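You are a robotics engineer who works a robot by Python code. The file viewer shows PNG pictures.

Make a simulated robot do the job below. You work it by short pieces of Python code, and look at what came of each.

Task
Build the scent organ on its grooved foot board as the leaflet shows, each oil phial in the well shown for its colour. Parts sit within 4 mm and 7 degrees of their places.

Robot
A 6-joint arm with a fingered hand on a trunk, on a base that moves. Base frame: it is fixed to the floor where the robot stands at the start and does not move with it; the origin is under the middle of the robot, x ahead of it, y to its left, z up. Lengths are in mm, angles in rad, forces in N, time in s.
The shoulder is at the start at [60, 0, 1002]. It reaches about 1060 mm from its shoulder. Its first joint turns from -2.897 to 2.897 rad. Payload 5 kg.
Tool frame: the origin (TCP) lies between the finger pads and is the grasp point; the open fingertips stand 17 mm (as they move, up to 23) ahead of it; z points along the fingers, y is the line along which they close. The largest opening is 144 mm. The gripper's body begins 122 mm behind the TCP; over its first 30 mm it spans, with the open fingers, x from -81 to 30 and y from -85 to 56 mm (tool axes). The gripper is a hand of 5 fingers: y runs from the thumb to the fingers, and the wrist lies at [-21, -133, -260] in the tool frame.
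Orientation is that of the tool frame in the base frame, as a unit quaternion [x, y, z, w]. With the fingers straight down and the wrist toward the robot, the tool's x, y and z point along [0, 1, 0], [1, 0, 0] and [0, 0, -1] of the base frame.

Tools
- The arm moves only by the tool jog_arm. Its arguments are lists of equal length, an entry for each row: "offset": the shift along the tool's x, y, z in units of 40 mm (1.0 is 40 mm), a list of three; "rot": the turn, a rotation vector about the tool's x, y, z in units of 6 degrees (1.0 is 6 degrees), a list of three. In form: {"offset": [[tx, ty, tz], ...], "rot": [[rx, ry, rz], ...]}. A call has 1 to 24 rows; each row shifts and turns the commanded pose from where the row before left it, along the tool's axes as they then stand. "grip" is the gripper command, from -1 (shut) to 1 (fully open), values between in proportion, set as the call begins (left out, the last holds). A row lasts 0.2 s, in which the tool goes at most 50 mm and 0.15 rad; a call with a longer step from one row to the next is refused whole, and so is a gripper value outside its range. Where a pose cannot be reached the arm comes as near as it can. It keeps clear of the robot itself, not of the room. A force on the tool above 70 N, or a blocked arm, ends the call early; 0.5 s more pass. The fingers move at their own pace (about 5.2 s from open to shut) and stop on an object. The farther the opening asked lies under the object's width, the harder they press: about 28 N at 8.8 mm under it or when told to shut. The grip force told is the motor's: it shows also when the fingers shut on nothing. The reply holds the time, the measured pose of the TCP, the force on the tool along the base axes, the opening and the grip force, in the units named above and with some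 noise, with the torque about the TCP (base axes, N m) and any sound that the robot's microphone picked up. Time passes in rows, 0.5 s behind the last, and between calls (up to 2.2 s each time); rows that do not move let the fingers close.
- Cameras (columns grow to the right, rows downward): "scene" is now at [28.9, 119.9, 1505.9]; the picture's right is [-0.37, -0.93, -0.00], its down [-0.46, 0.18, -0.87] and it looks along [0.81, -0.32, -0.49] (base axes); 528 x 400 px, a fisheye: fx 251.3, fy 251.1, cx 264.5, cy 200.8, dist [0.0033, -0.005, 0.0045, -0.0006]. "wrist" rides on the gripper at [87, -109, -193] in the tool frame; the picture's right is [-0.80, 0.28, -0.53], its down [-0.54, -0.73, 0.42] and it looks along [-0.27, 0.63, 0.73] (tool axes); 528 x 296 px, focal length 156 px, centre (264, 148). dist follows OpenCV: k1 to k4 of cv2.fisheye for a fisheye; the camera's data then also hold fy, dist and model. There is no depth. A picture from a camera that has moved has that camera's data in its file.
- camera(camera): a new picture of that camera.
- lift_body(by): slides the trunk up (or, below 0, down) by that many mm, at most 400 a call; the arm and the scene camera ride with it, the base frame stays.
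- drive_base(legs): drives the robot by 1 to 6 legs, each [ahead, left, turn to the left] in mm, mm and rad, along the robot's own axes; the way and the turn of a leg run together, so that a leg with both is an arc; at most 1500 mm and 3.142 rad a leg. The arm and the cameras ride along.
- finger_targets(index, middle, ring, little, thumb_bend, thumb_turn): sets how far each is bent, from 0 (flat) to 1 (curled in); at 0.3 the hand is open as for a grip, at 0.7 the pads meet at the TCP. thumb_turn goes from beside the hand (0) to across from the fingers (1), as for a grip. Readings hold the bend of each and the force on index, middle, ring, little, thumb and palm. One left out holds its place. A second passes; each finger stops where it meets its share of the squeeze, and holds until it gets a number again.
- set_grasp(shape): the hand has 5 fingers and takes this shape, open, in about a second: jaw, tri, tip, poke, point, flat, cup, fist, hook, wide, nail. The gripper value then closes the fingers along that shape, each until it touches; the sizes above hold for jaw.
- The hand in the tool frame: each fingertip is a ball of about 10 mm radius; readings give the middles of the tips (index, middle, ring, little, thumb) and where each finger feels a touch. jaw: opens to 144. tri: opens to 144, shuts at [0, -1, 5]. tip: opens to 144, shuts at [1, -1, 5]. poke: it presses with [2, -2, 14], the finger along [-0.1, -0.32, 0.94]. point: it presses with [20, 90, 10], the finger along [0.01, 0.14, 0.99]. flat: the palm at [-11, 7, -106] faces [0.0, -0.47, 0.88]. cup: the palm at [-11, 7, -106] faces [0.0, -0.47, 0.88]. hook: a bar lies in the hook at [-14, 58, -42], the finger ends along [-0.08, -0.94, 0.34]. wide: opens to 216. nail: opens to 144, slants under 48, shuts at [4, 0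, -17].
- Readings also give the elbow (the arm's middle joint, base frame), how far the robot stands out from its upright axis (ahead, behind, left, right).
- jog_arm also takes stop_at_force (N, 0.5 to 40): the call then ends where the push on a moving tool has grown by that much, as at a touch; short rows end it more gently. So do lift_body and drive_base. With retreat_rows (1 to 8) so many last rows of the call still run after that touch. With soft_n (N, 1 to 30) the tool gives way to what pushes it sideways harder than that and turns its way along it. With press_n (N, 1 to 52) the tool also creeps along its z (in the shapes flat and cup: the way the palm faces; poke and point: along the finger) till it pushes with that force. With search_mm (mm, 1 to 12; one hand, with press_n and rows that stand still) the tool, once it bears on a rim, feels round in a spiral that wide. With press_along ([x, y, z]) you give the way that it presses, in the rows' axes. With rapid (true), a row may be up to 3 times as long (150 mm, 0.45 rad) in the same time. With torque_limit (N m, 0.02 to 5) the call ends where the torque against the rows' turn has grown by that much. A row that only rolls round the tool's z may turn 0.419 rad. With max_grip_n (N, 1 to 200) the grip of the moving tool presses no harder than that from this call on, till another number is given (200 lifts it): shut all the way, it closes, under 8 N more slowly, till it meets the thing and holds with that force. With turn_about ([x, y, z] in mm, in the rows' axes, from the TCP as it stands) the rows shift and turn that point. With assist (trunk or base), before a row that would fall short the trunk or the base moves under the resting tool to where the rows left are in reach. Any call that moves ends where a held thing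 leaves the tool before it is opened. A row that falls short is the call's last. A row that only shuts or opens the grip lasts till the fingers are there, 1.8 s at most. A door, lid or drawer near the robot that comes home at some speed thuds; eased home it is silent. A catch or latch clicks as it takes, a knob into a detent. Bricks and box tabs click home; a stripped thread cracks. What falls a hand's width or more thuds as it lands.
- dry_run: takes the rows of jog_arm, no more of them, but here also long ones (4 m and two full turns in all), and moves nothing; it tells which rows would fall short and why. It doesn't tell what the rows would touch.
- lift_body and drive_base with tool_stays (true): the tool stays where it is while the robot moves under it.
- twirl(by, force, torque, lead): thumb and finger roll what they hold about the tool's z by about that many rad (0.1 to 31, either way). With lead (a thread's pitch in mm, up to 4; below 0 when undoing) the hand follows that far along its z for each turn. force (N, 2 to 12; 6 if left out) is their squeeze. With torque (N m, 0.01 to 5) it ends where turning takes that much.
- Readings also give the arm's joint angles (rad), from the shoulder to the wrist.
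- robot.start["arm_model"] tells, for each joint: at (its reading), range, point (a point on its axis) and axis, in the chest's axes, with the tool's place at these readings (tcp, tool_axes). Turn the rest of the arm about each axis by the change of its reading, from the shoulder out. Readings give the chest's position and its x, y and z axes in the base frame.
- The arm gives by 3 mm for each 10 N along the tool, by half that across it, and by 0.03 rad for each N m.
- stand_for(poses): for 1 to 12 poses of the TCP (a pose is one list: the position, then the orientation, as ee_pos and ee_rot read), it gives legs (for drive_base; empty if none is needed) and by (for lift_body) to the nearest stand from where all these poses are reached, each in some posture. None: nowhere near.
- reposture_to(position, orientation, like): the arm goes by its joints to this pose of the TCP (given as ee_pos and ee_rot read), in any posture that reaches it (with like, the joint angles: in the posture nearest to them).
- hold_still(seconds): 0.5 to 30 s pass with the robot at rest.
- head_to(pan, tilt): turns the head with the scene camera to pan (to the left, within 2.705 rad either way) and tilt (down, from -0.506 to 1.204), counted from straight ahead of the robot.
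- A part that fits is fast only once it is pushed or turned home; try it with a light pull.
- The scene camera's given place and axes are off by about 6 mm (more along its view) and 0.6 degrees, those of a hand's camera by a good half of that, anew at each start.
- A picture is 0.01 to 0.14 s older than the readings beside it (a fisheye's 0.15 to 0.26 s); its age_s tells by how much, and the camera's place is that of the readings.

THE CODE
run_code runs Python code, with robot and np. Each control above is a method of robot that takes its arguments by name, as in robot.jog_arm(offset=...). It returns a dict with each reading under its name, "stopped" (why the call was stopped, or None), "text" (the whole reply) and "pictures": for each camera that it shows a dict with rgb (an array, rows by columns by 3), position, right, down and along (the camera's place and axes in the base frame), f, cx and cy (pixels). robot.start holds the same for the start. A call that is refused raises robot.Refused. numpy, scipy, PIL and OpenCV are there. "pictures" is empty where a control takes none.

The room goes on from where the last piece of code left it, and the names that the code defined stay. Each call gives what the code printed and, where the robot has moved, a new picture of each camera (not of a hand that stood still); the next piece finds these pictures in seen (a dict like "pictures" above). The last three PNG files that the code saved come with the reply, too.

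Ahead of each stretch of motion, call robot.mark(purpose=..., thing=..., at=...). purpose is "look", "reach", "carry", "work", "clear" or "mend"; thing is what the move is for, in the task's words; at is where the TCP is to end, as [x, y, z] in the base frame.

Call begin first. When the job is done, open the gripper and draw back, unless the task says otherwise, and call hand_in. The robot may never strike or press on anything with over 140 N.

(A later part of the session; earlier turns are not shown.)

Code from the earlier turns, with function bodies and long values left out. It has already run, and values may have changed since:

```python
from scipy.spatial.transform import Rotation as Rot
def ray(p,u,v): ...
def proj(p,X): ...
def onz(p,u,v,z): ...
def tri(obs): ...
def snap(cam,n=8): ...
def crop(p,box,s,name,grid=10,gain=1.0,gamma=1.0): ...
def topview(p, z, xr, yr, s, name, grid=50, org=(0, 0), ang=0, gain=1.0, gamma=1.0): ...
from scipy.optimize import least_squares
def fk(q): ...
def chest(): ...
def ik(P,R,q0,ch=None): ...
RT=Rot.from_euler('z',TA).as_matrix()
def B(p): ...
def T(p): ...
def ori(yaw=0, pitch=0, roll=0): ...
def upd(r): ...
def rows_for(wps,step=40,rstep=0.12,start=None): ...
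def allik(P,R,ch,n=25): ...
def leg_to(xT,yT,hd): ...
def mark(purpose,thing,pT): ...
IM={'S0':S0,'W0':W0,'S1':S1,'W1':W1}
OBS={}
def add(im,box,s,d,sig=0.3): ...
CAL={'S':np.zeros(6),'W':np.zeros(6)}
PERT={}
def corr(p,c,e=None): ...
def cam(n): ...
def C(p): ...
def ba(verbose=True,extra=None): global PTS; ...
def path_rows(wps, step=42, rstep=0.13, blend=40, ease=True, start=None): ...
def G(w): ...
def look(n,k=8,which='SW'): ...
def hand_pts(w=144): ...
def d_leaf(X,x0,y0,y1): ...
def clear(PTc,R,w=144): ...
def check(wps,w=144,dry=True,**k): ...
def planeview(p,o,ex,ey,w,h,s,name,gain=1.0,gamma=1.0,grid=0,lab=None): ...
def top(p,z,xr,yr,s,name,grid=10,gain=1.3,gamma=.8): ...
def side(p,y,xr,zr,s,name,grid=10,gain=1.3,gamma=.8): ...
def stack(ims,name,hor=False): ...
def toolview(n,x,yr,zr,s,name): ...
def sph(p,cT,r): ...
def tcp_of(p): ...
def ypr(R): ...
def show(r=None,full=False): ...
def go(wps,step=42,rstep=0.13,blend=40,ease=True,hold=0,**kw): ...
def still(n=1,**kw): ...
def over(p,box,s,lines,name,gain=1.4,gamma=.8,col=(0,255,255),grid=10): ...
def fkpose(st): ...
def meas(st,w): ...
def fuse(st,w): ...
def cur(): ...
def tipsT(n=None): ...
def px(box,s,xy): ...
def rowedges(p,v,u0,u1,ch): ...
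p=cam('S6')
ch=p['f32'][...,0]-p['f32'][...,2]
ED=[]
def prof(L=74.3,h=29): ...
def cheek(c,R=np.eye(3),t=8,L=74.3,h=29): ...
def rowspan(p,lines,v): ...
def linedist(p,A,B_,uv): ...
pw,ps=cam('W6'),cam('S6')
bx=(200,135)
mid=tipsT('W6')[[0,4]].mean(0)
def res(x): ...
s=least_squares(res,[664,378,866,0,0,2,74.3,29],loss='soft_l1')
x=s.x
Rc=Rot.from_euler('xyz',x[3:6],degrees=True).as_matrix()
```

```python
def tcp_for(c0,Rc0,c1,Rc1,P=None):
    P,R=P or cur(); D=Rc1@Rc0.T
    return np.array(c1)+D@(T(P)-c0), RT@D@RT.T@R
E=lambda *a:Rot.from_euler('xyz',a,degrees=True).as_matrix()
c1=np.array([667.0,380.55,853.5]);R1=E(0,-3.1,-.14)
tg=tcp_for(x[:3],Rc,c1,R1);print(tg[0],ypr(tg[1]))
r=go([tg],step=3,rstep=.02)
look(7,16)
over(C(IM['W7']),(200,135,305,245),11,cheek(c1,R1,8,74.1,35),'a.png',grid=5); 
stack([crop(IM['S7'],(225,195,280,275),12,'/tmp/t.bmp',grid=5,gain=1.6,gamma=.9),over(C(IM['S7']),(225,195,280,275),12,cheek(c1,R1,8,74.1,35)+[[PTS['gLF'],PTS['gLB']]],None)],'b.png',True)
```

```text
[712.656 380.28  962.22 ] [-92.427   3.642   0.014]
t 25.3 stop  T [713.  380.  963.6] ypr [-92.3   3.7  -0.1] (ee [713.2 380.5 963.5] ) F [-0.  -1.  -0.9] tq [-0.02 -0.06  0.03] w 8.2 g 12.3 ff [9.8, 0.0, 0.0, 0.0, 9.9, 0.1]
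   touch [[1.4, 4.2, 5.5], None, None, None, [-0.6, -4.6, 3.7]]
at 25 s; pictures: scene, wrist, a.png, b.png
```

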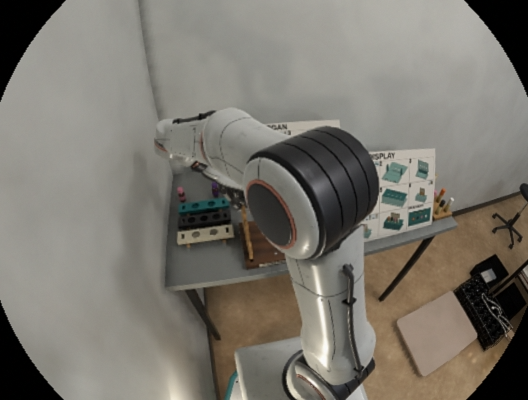

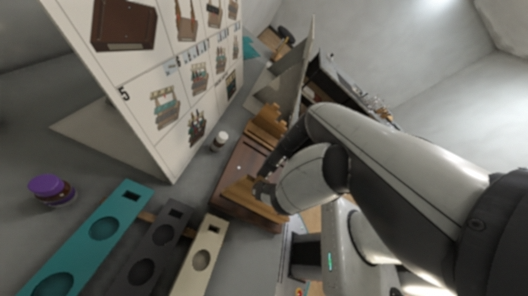

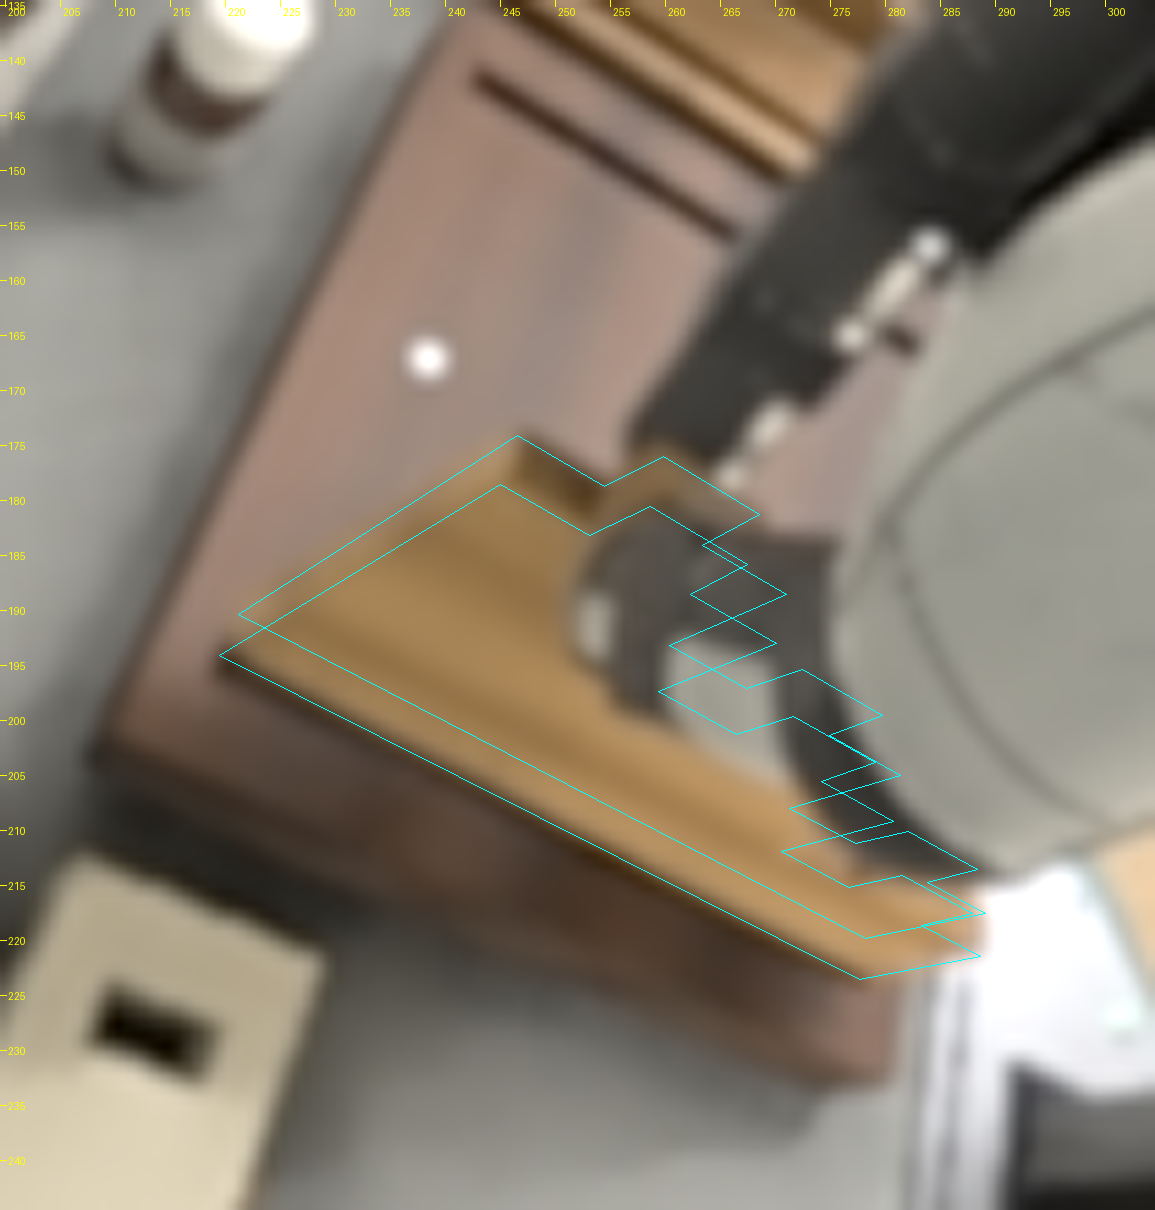

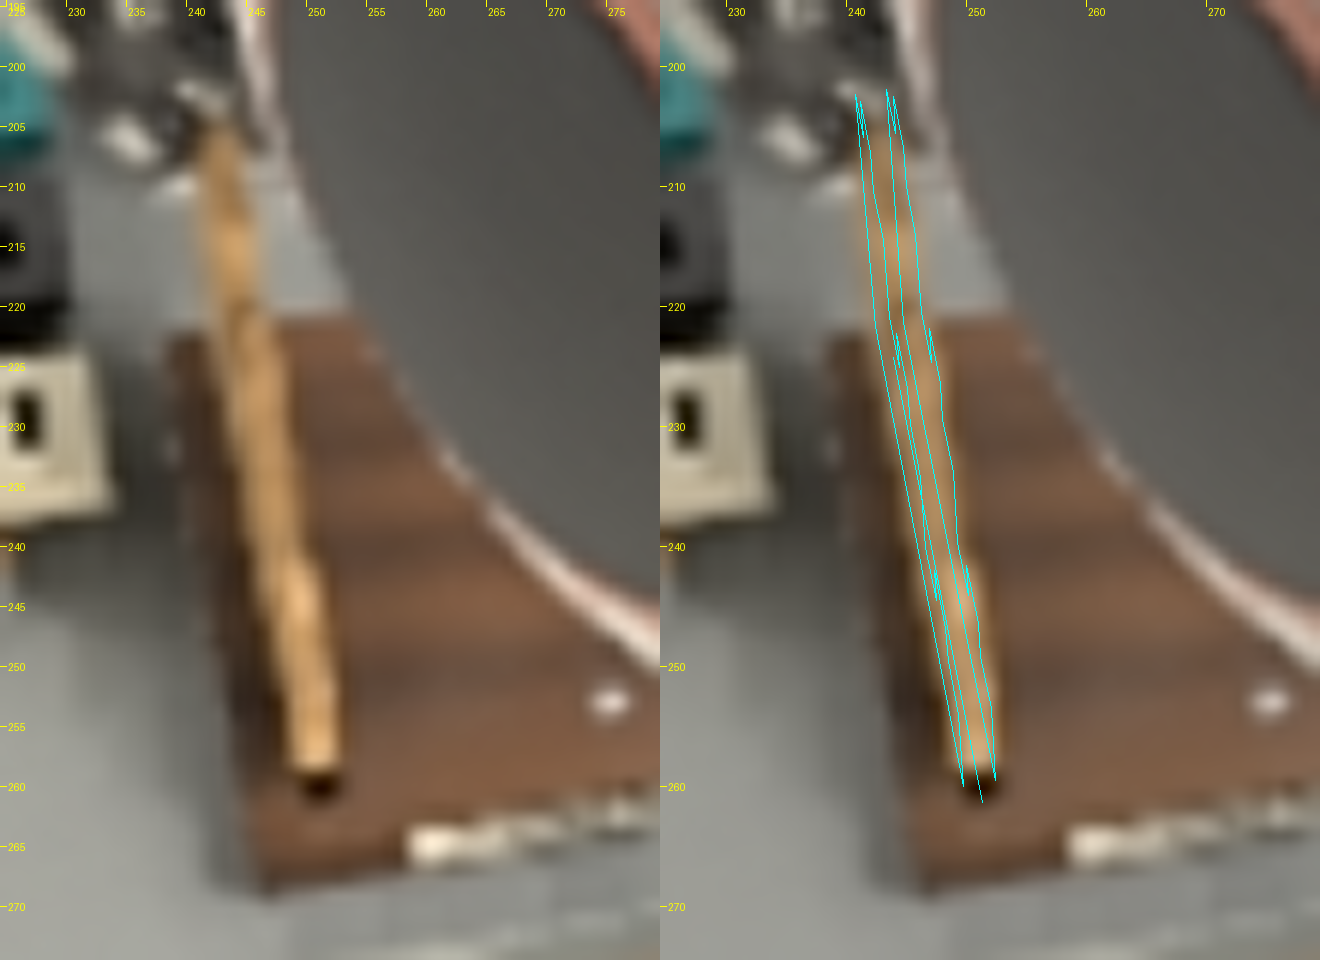

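```python
def rel(d,R=None,**k):
    P,R_=cur(); return go([(T(P)+d,R)],ease=False,**k)
def v1(n):
    look(n,12)
    crop(IM['W%s'%n],(200,155,305,245),9,'a.png',grid=5,gain=1.5,gamma=.9)
    crop(IM['S%s'%n],(225,195,280,275),10,'b.png',grid=5,gain=1.6,gamma=.9)
r=rel([0,0,-13],step=2,stop_at_force=2,hold=2)
v1(8)
```

```text
t 27.3 stop  T [713.7 379.8 948.8] ypr [-92.2   3.7  -0.1] (ee [713.  380.  948.4] ) F [-0.1  0.1 -0.8] tq [-0.01 -0.02  0.  ] w 8.2 g 12.0 ff [9.8, 0.1, 0.0, 0.1, 9.7, 0.0]
   touch [[1.4, 4.2, 5.6], None, None, None, [0.4, -5.3, 4.2]]
at 27 s; pictures: scene, wrist, a.png, b.png
```

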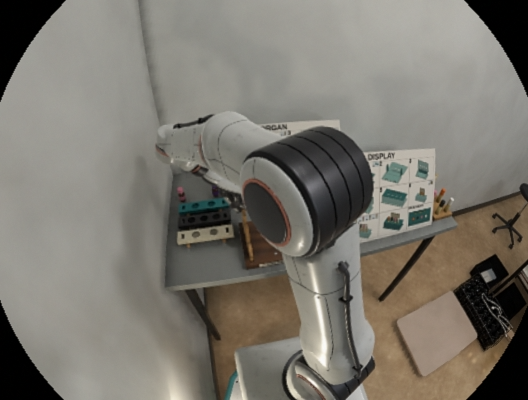

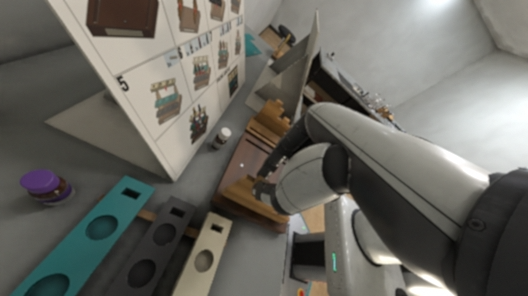

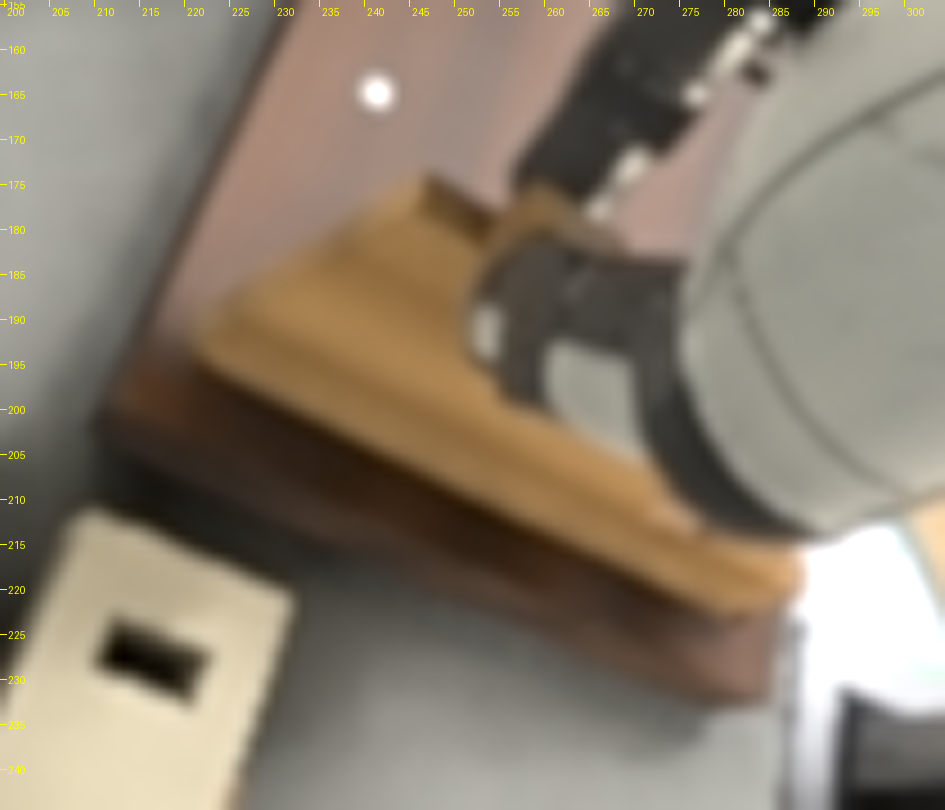

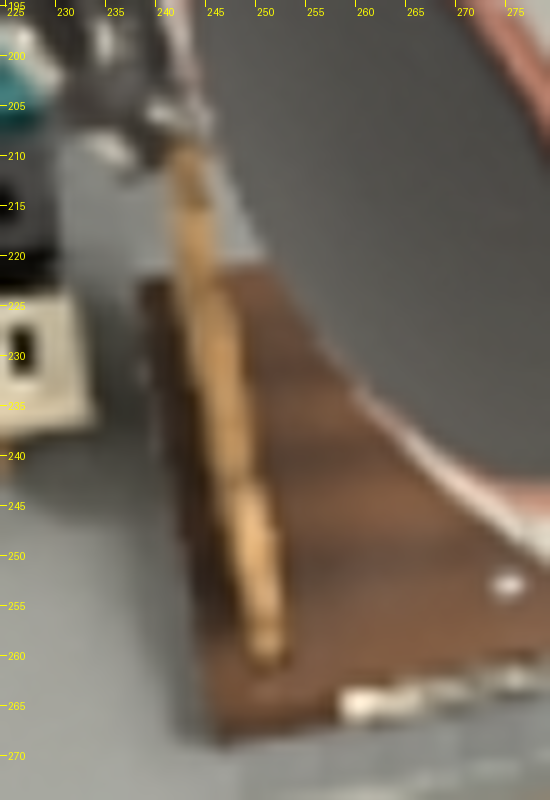

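```python
r=rel([-0.8,0,-20],step=2,stop_at_force=4,hold=2)
v1(9)
```

```text
t 28.9 stop stopped in row 5: the force on the tool changed by as much as was asked; the commanded pose now lies on the row's line, as far along as the tool got T [712.8 380.  944.7] ypr [-92.2   3.7  -0.1] (ee [712.5 380.3 945.5] ) F [-0.3 -1.1  0.9] tq [-0.01 -0.01 -0.03] w 8.1 g 12.3 ff [10.0, 0.0, 0.0, 0.0, 9.9, 0.0]
   touch [[1.4, 4.3, 5.3], None, None, None, [0.2, -5.6, 3.2]]
at 29 s; pictures: scene, wrist, a.png, b.png
```

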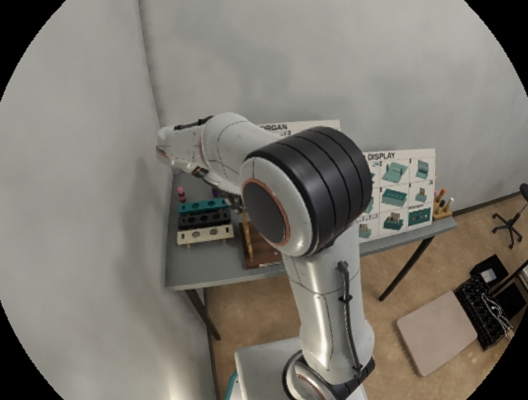

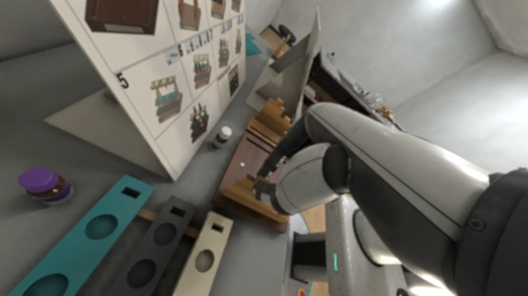

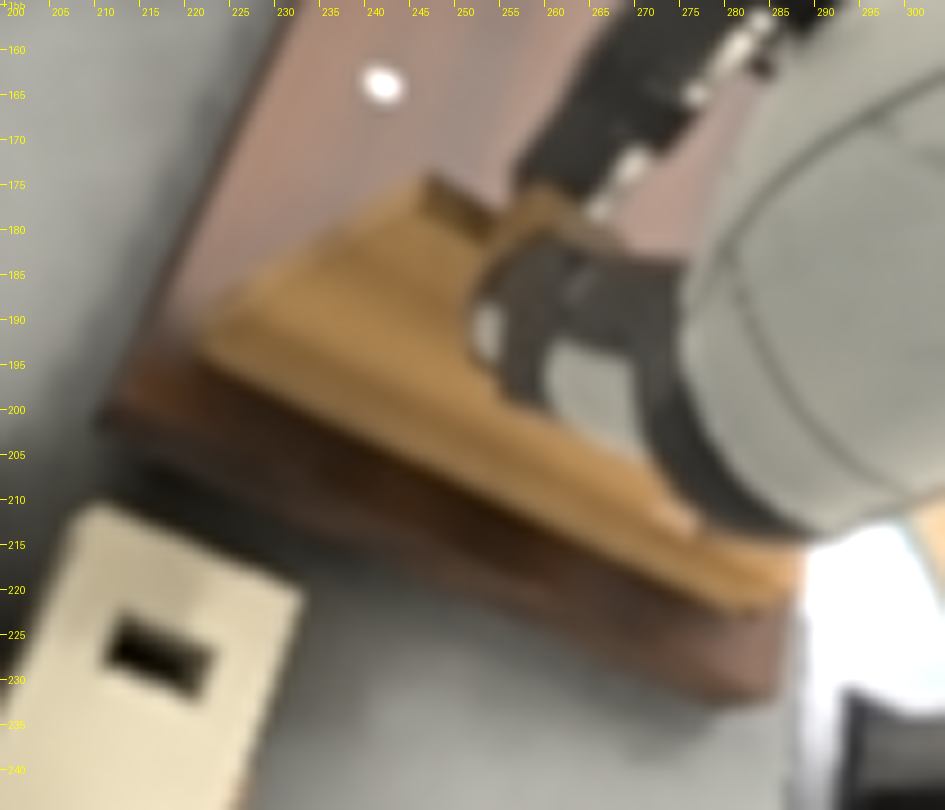

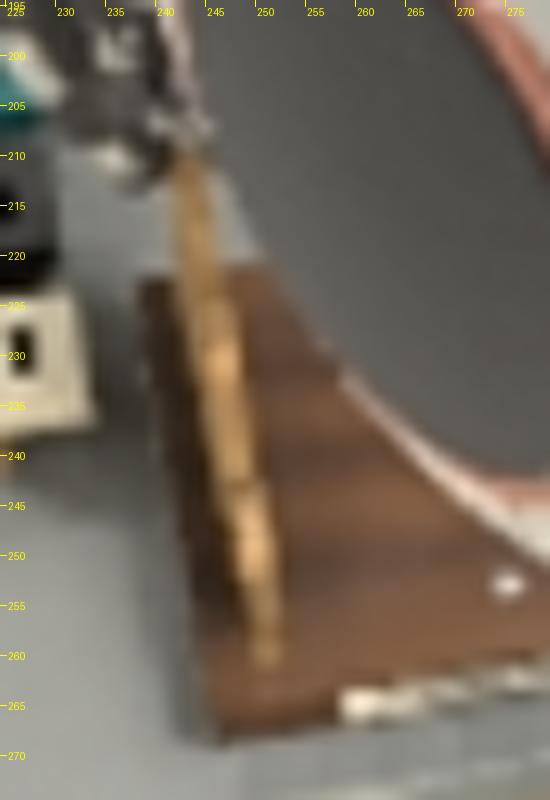

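```python
def blob(p,uv,r,sign):
    a=p['f32'].mean(2); u,v=uv
    for _ in range(4):
        u0,v0=int(round(u)),int(round(v)); R_=int(r+2); s=a[v0-R_:v0+R_+1,u0-R_:u0+R_+1]*sign
        yy,xx=np.mgrid[v0-R_:v0+R_+1,u0-R_:u0+R_+1]; d=np.hypot(xx-u,yy-v)
        bg=np.median(s[(d>r-1)&(d<=r+1)]); pk=s[d<=r].max(); w=np.clip((s-bg)/(pk-bg+1e-6)-.2,0,.5)*(d<=r)
        u,v=(w*xx).sum()/w.sum(),(w*yy).sum()/w.sum()
    return u,v
def auto(im,names,sig=.3):
    p=C(IM[im])
    for n in names:
        X=B(PTS[n]); uv=proj(p,X)[0]; bright=n in('sF','sB'); sz=4 if bright else 11
        r_=max(np.linalg.norm(proj(p,X+B([sz,0,0]))[0]-uv),np.linalg.norm(proj(p,X+B([sz,5,0]))[0]-uv),np.linalg.norm(proj(p,X+B([sz,-5,0]))[0]-uv))+1.2
        u,v=blob(p,uv,r_,1 if bright else -1); OBS[(im,n)]=(u,v,sig); print(im,n,np.round([u-uv[0],v-uv[1]],2),end='; ')
    print()
def reg(im):
    ns=[n for i,n in OBS if i==im and n in PTS]; o=np.array([OBS[(im,n)] for n in ns]); X=B([PTS[n] for n in ns])
    sE=np.array([.5,.5,.5,.001,.001,.001])
    s=least_squares(lambda e:np.r_[e/sE,((proj(corr(IM[im],CAL[im[0]],e),X)-o[:,:2])/o[:,2:]).ravel()],np.zeros(6),x_scale=sE); PERT[im]=s.x
for n in '789':
    auto('W'+n,['sB','cSR','kSR','tSR']); reg('W'+n); auto('S'+n,['sF','cSR','tSR','cSL','tSL']); reg('S'+n)
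stack([side(cam(n),y,(570,770),(z,z+90),5,None) for n,y,z in(('W7',384.5,835),('W8',384.5,820),('W9',384.5,820))],'a.png')
stack([crop(IM[n],(265,200,300,235),10,'/tmp/t.bmp',grid=5,gain=1.3) for n in('W5','W7','W8','W9')],'b.png',True)
stack([crop(IM[n],(210,175,245,210),10,'/tmp/t.bmp',grid=5,gain=2) for n in('W5','W7','W8','W9')],'c.png',True)
```

```text
W7 sB [ 0.34 -0.13]; W7 cSR [ 0.23 -0.75]; W7 kSR [1.1  0.07]; W7 tSR [ 0.43 -0.49]; 
S7 sF [ 0.37 -0.2 ]; S7 cSR [ 0.35 -0.18]; S7 tSR [-0.03 -0.03]; S7 cSL [ 0.13 -0.17]; S7 tSL [ 0.09 -0.26]; 
W8 sB [-0.11 -0.37]; W8 cSR [-0.53 -0.89]; W8 kSR [ 0.23 -0.06]; W8 tSR [-0.76 -0.54]; 
S8 sF [ 0.36 -0.19]; S8 cSR [ 0.35 -0.16]; S8 tSR [-0.01  0.03]; S8 cSL [ 0.11 -0.15]; S8 tSL [ 0.06 -0.25]; 
W9 sB [-0.33  0.3 ]; W9 cSR [-0.41 -0.06]; W9 kSR [0.5  0.98]; W9 tSR [-0.41  0.77]; 
S9 sF [ 0.36 -0.23]; S9 cSR [ 0.36 -0.12]; S9 tSR [-0.07  0.13]; S9 cSL [ 0.13 -0.2 ]; S9 tSL [ 0.07 -0.24];
at 29 s; pictures: a.png, b.png, c.png
```

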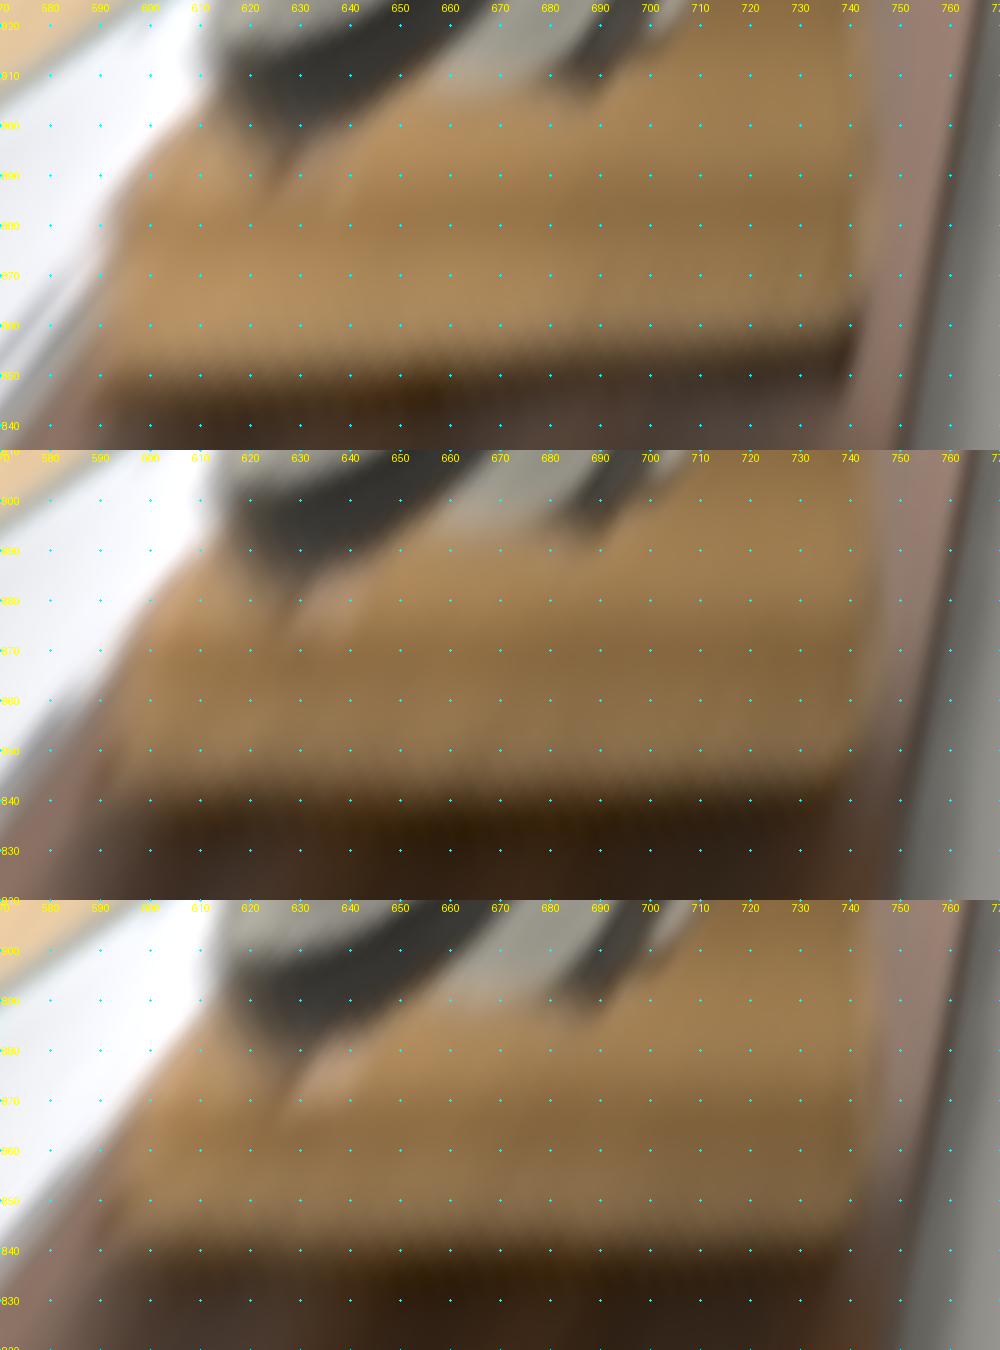

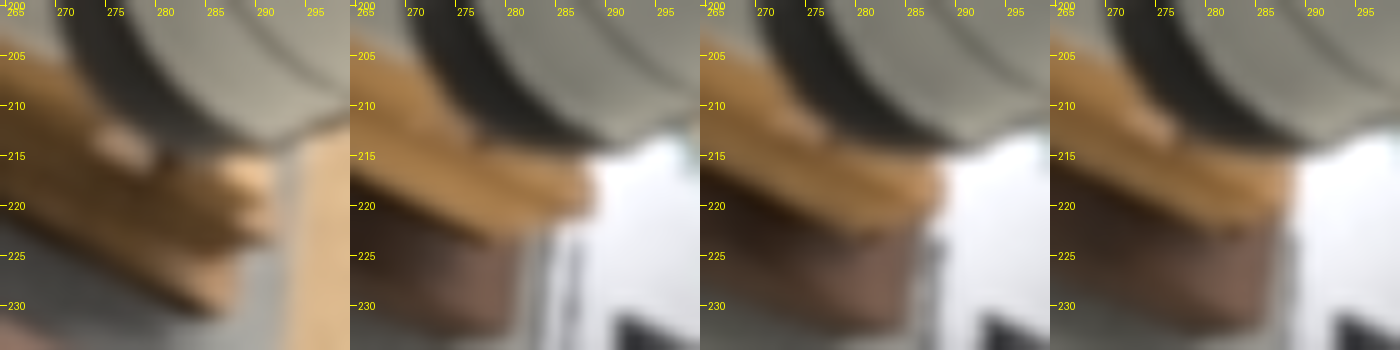

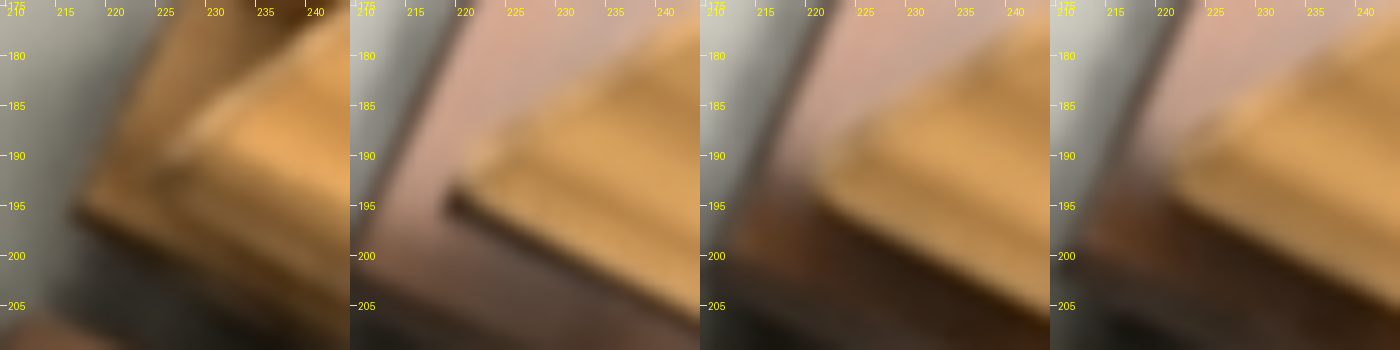

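```python
r=rel([-3.2,0,0.6],step=1,stop_at_force=2.5,hold=2)
r=rel([0,0,-16],step=2,stop_at_force=4,hold=2)
v1(10)
```

```text
t 30.2 stop  T [709.9 380.6 944.8] ypr [-92.3   3.7  -0.1] (ee [710.6 381.  944.9] ) F [ 0.3 -0.2 -0.5] tq [ 0.   -0.01  0.01] w 8.1 g 11.2 ff [9.9, 0.1, 0.0, 0.0, 9.8, 0.1]
   touch [[1.3, 4.9, 4.0], None, None, None, [0.9, -5.2, 3.7]]
t 31.9 stop stopped in row 6: the force on the tool changed by as much as was asked; the commanded pose now lies on the row's line, as far along as the tool got T [710.8 379.5 939.1] ypr [-92.2   3.7  -0. ] (ee [710.4 378.9 938.4] ) F [ 2.6 -0.2  1. ] tq [-0.02 -0.01  0.03] w 8.1 g 12.5 ff [10.4, 0.0, 0.0, 0.1, 10.3, 0.0]
   touch [[1.7, 3.9, 4.8], None, None, None, [0.7, -4.9, 4.5]]
at 32 s; pictures: scene, wrist, a.png, b.png
```

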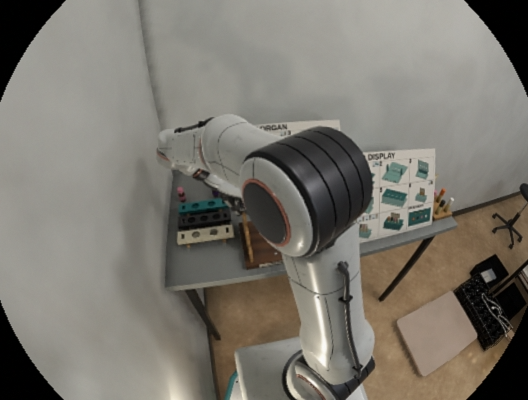

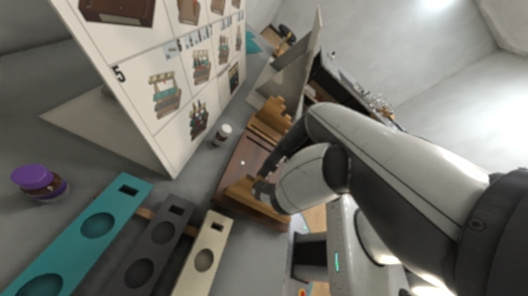

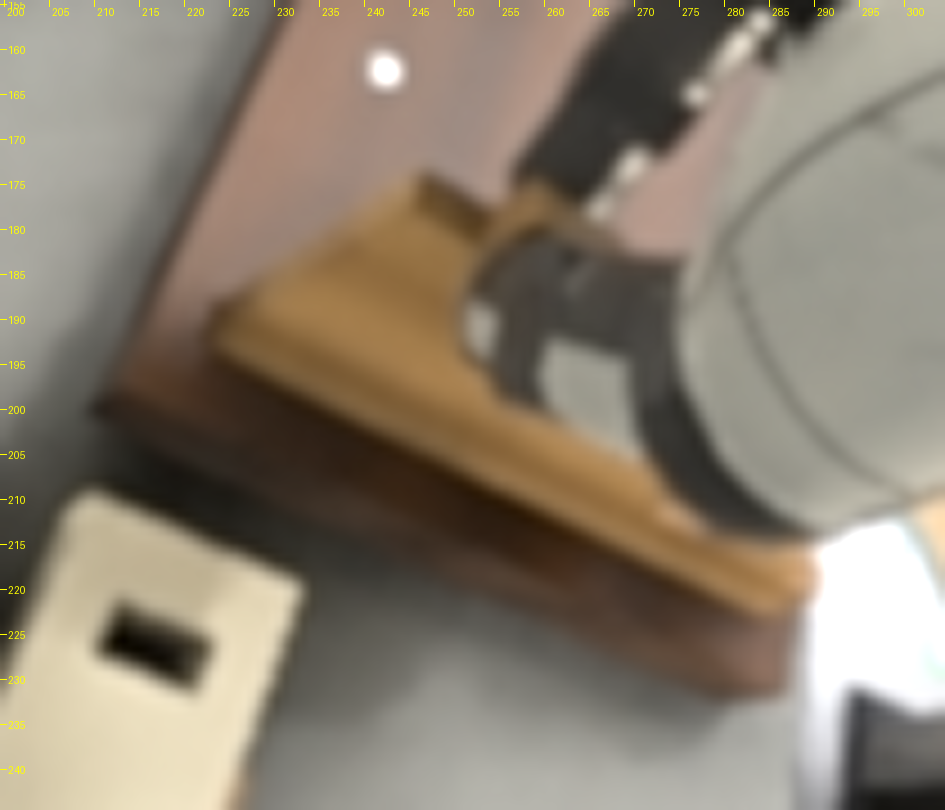

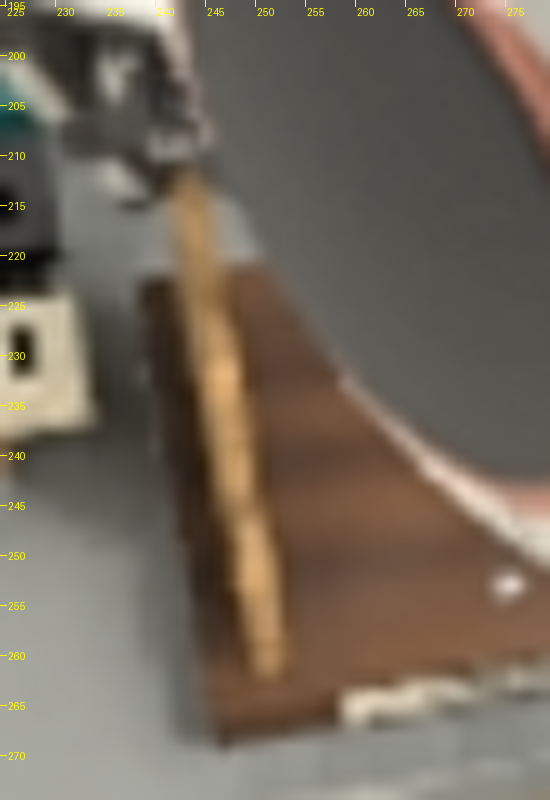

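```python
def turnT(*a): return RT@E(*a)@RT.T@cur()[1]
mark('work','first stepped side home in the left groove',[713.5,380,932])
P=T(cur()[0]);Rn=turnT(0,1.5,0)
r=go([(P+[2.8,0,-2],Rn),(P+[2.8,0,-14],Rn)],step=1.5,blend=1,ease=False,stop_at_force=7,hold=2)
v1(11)
```

```text
t 34.0 stop stopped in row 8: the force on the tool changed by as much as was asked; the commanded pose now lies on the row's line, as far along as the tool got T [713.8 380.  934.1] ypr [-92.    3.7  -1.4] (ee [714.2 380.  933.2] ) F [1.9 0.4 1.7] tq [-0.02 -0.01  0.01] w 7.6 g 12.0 ff [10.5, 0.0, 0.1, 0.1, 10.3, 0.0]
   touch [[0.8, 4.4, 5.4], None, None, None, [1.3, -3.7, 3.9]]
at 34 s; pictures: scene, wrist, a.png, b.png
```

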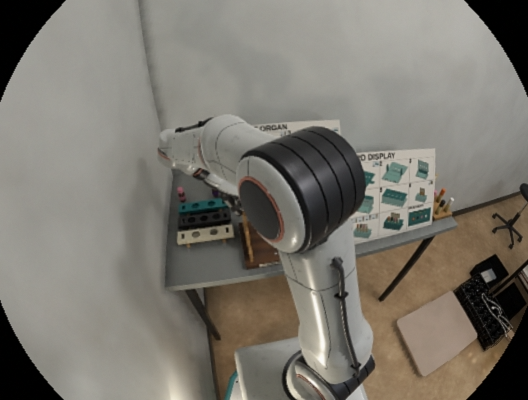

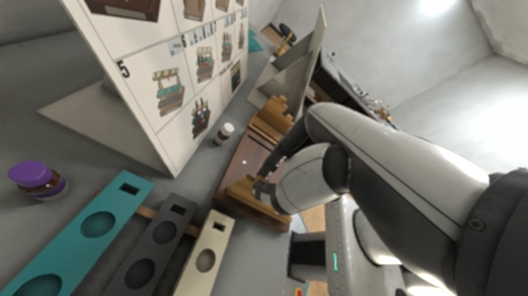

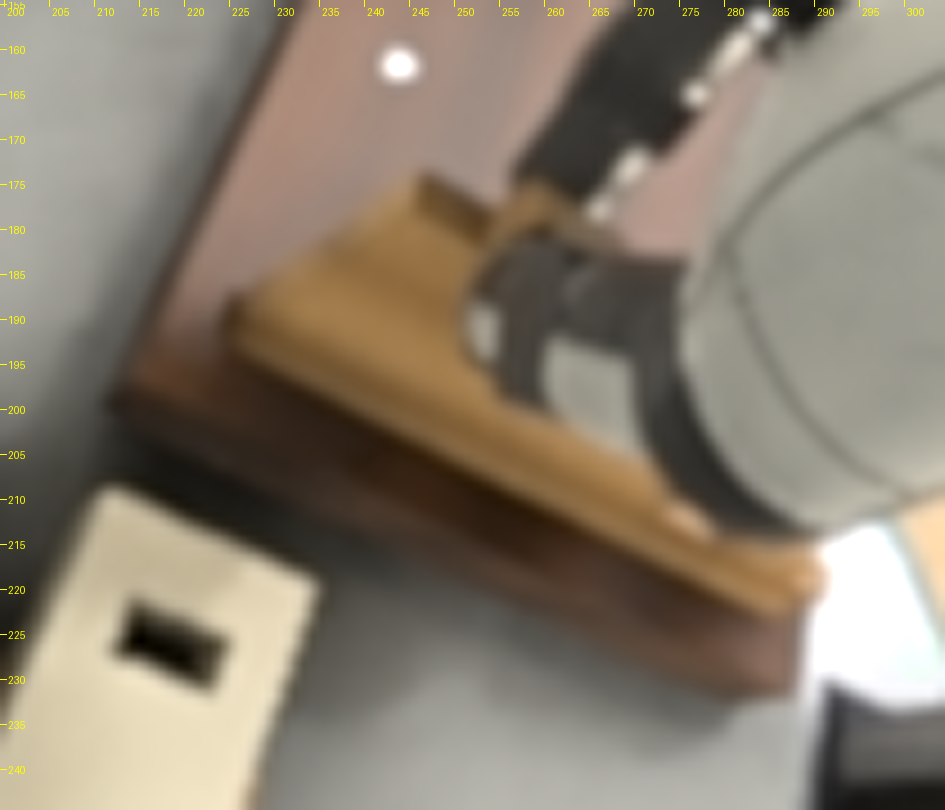

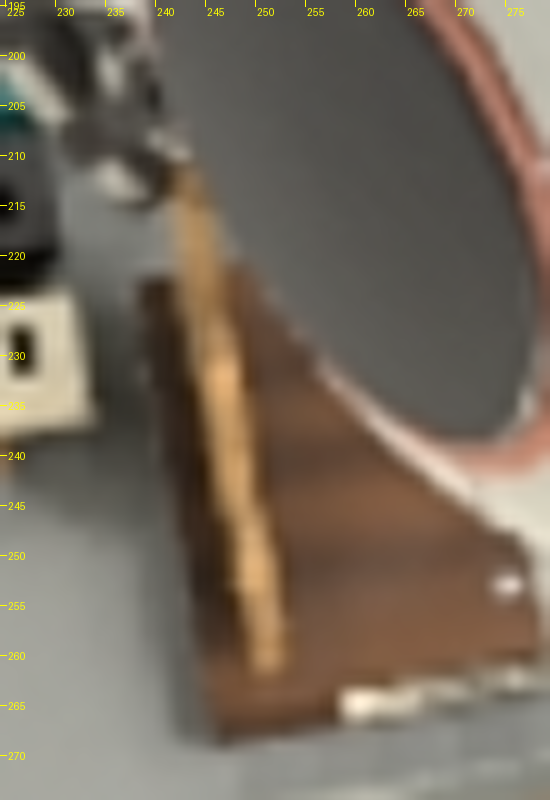

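```python
print('card foot corner',T(onz(cam('W3'),222.3,144.8,827)),T(onz(cam('W2'),215,151,827)))
mark('clear','first stepped side',[714,378,966])
r=still(1,grip=G(20))
mark('reach','second stepped side of the scent organ',[715,129,928])
r=go([((714,380,975),None),((715,148,957),ori(-90,10))],step=38,blend=12)
look(12,16)
crop(IM['W12'],(170,0,350,296),4,'a.png',gain=1.4,gamma=.9)
crop(IM['S12'],(225,170,345,275),9,'b.png',grid=5,gain=1.6,gamma=.9)
```

```text
card foot corner [784.691  80.608 827.   ] [783.363  82.206 827.   ]
t 35.5 stop  T [712.1 380.  933.8] ypr [-92.1   3.7  -1.5] (ee [711.5 380.3 934.2] ) F [ 0.8 -0.2  0.6] tq [ 0.02 -0.03  0.  ] w 22.6 g 0.1 ff [0.0, 0.0, 0.1, 0.0, 0.0, 0.1]
t 37.8 stop  T [715.4 145.4 957.3] ypr [-90.    9.5  -0.3] (ee [715.6 145.3 957.8] ) F [-0.5 -0.4  1. ] tq [ 0.04 -0.04  0.02] w 22.5 g 0.0 ff [0.1, 0.0, 0.1, 0.0, 0.0, 0.0]
at 38 s; pictures: scene, wrist, a.png, b.png
```

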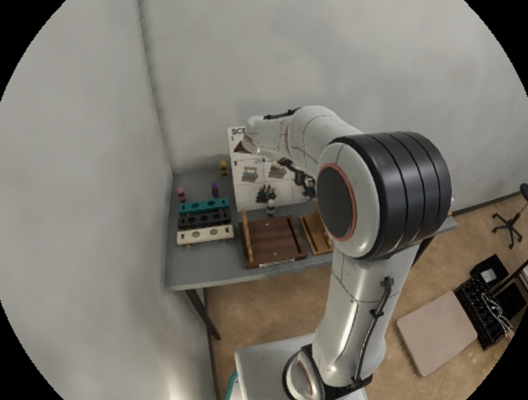

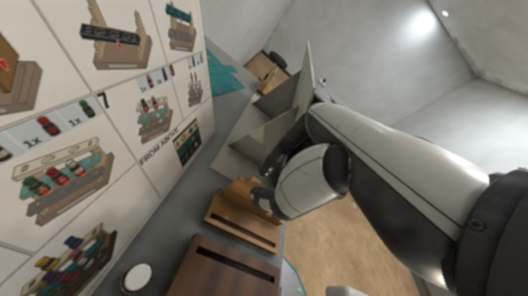

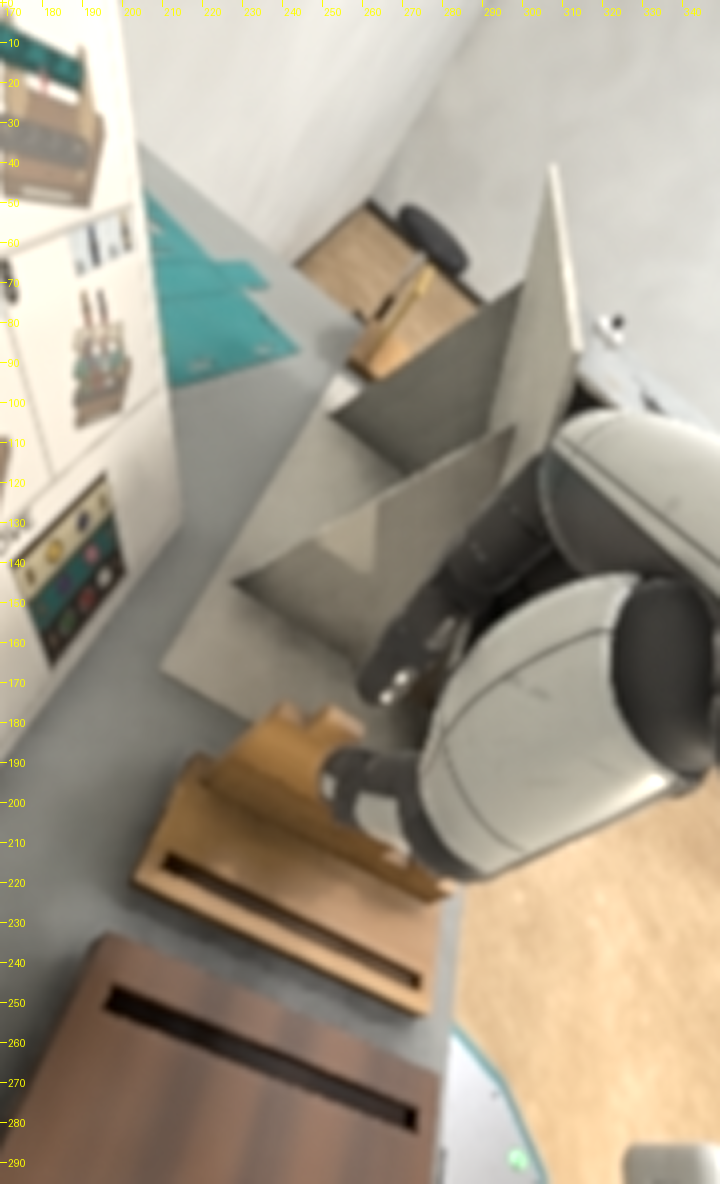

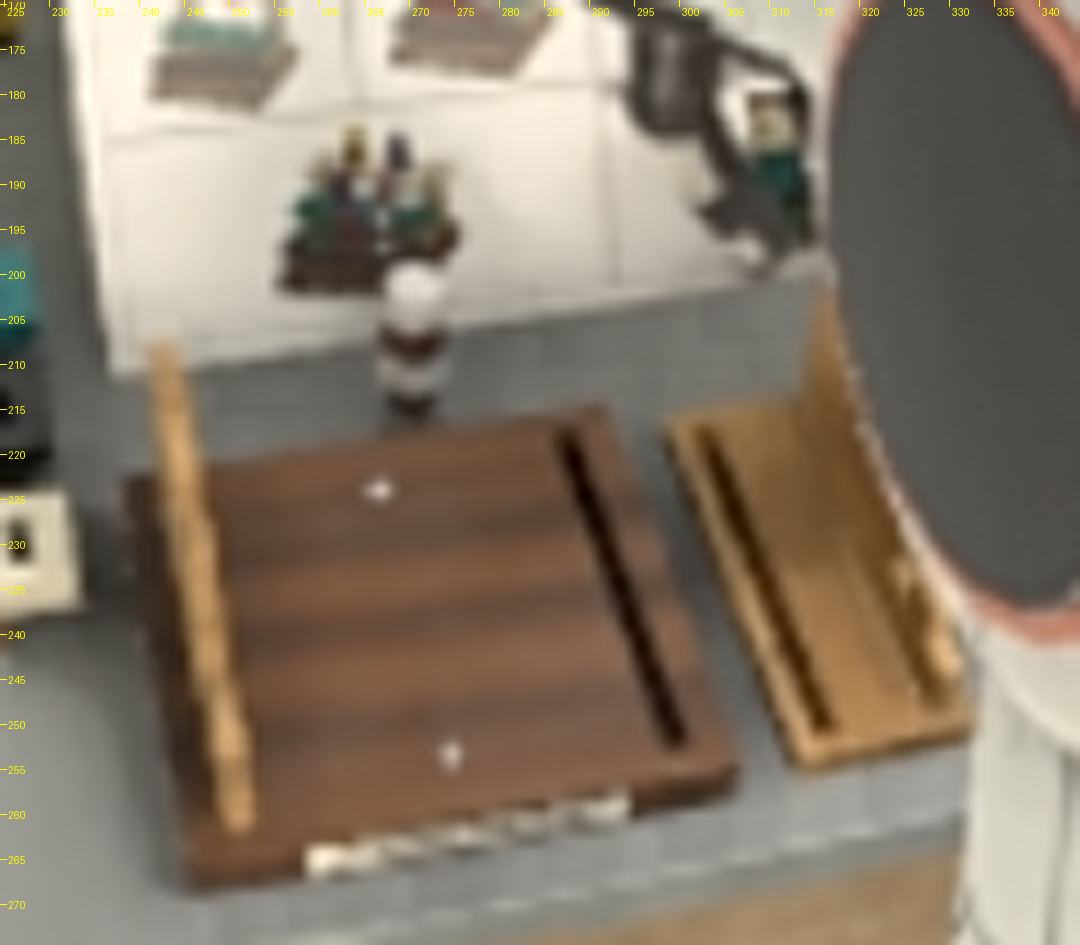

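```python
r=go([((715.5,130.5,948),ori(-90,10)),((715.5,130,927.5),ori(-90,10))],step=5,blend=5,stop_at_force=2,ease=False,grip=G(18))
look(13,12)
p=C(IM['W13']); over(p,(200,60,335,250),6,cheek((665,130.2,823.5),h=35),'a.png')
```

```text
t 39.9 stop  T [716.  132.5 926.6] ypr [-90.1  10.4   0. ] (ee [715.7 131.7 927.6] ) F [-0.4  0.1  0.3] tq [-0.01 -0.02  0.05] w 18.1 g 0.0 ff [0.1, 0.0, 0.1, 0.0, 0.1, 0.0]
at 40 s; pictures: scene, wrist, a.png
```

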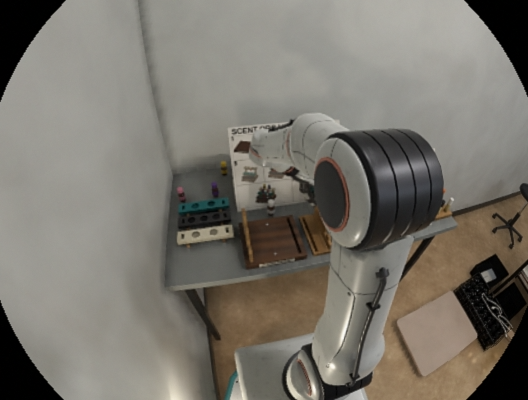

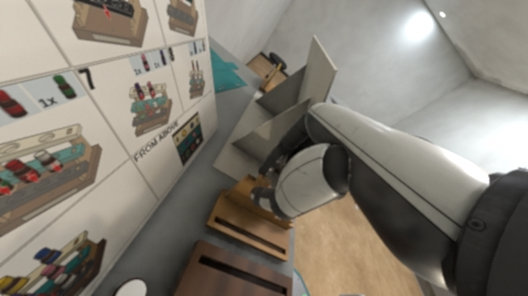

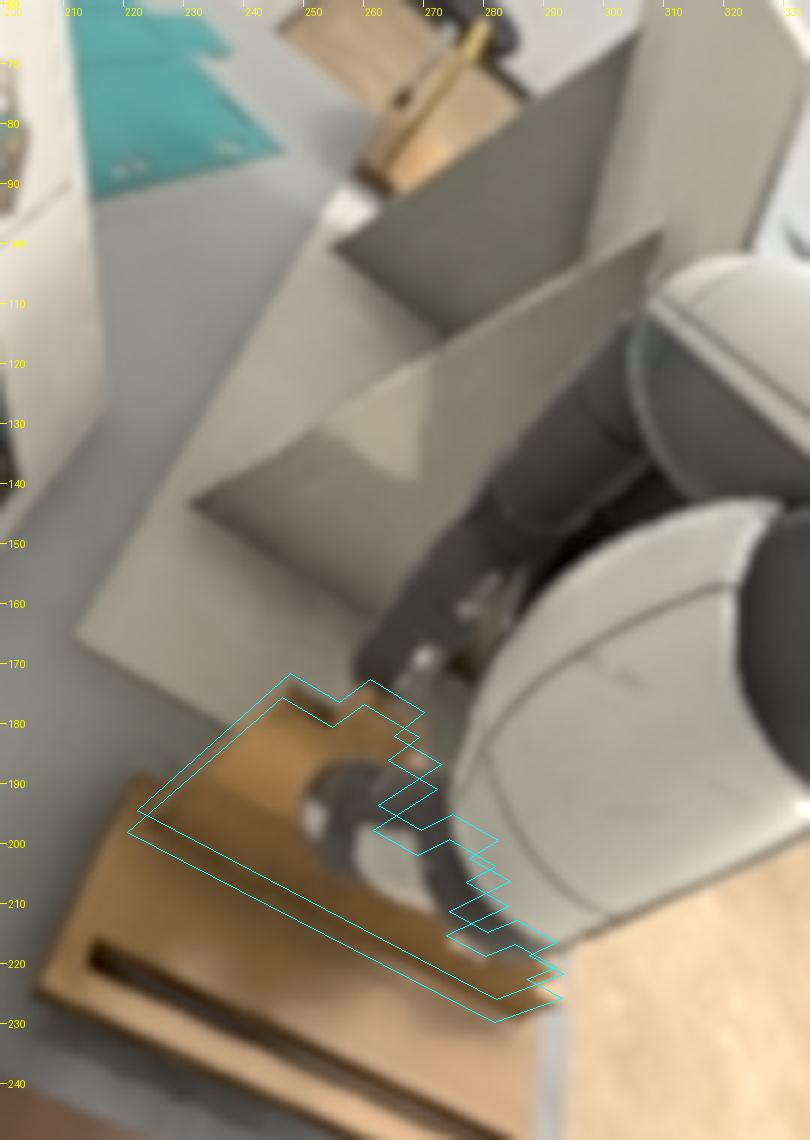

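```python
r=rel([0,-2,0.5],step=2,grip=-1,max_grip_n=13,hold=6)
print(r['fingertips'])
look(14,8,'W')
if r['finger forces'][0]>6 and r['width']>5:
    mark('carry','second stepped side into the right groove',[713,229.5,934])
    P=T(cur()[0])
    r=go([(P+[0,0.5,18],None)],step=6,ease=False,stop_at_force=5)
    if not r['stopped']:
        r=go([((715,150,968),None),((713,229.3,966),ori(-92,8))],step=30,blend=15)
        look(15,16)
        crop(IM['W15'],(195,150,305,290),8,'a.png',grid=5,gain=1.5,gamma=.9)
        crop(IM['S15'],(260,175,330,275),11,'b.png',grid=5,gain=1.6,gamma=.9)
```

```text
t 42.0 stop  T [716.  130.4 927.2] ypr [-90.1  10.3   0. ] (ee [716.4 130.4 927.8] ) F [-0.2  0.   0.2] tq [ 0.05  0.   -0.01] w 6.5 g 12.9 ff [12.2, 0.0, 0.1, 0.0, 12.4, 0.1]
   touch [[1.7, 3.3, 3.9], None, None, None, [-0.2, -5.9, 4.9]]
[[2.0, 9.8, 4.6], [-12.1, -4.0, -81.9], [-35.5, -7.9, -92.6], [-51.5, -7.9, -100.1], [-0.4, -13.8, 4.0]]
t 43.3 stop  T [715.8 130.6 944.9] ypr [-90.1  10.4   0.1] (ee [715.8 131.2 944.6] ) F [-0.2  0.8 -0.3] tq [-0.06 -0.05  0.04] w 6.5 g 12.8 ff [12.3, 0.0, 0.1, 0.1, 12.4, 0.0]
   touch [[1.0, 3.8, 5.2], None, None, None, [0.4, -5.8, 4.4]]
t 44.8 stop  T [713.8 229.3 967.8] ypr [-91.9   8.4  -0. ] (ee [713.5 229.2 968.2] ) F [ 0.2 -0.   0.5] tq [ 0.01 -0.02 -0.01] w 6.5 g 13.0 ff [12.5, 0.1, 0.0, 0.1, 12.4, 0.0]
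   touch [[1.3, 3.6, 4.2], None, None, None, [-0.5, -5.8, 5.5]]
at 45 s; pictures: scene, wrist, a.png, b.png
```

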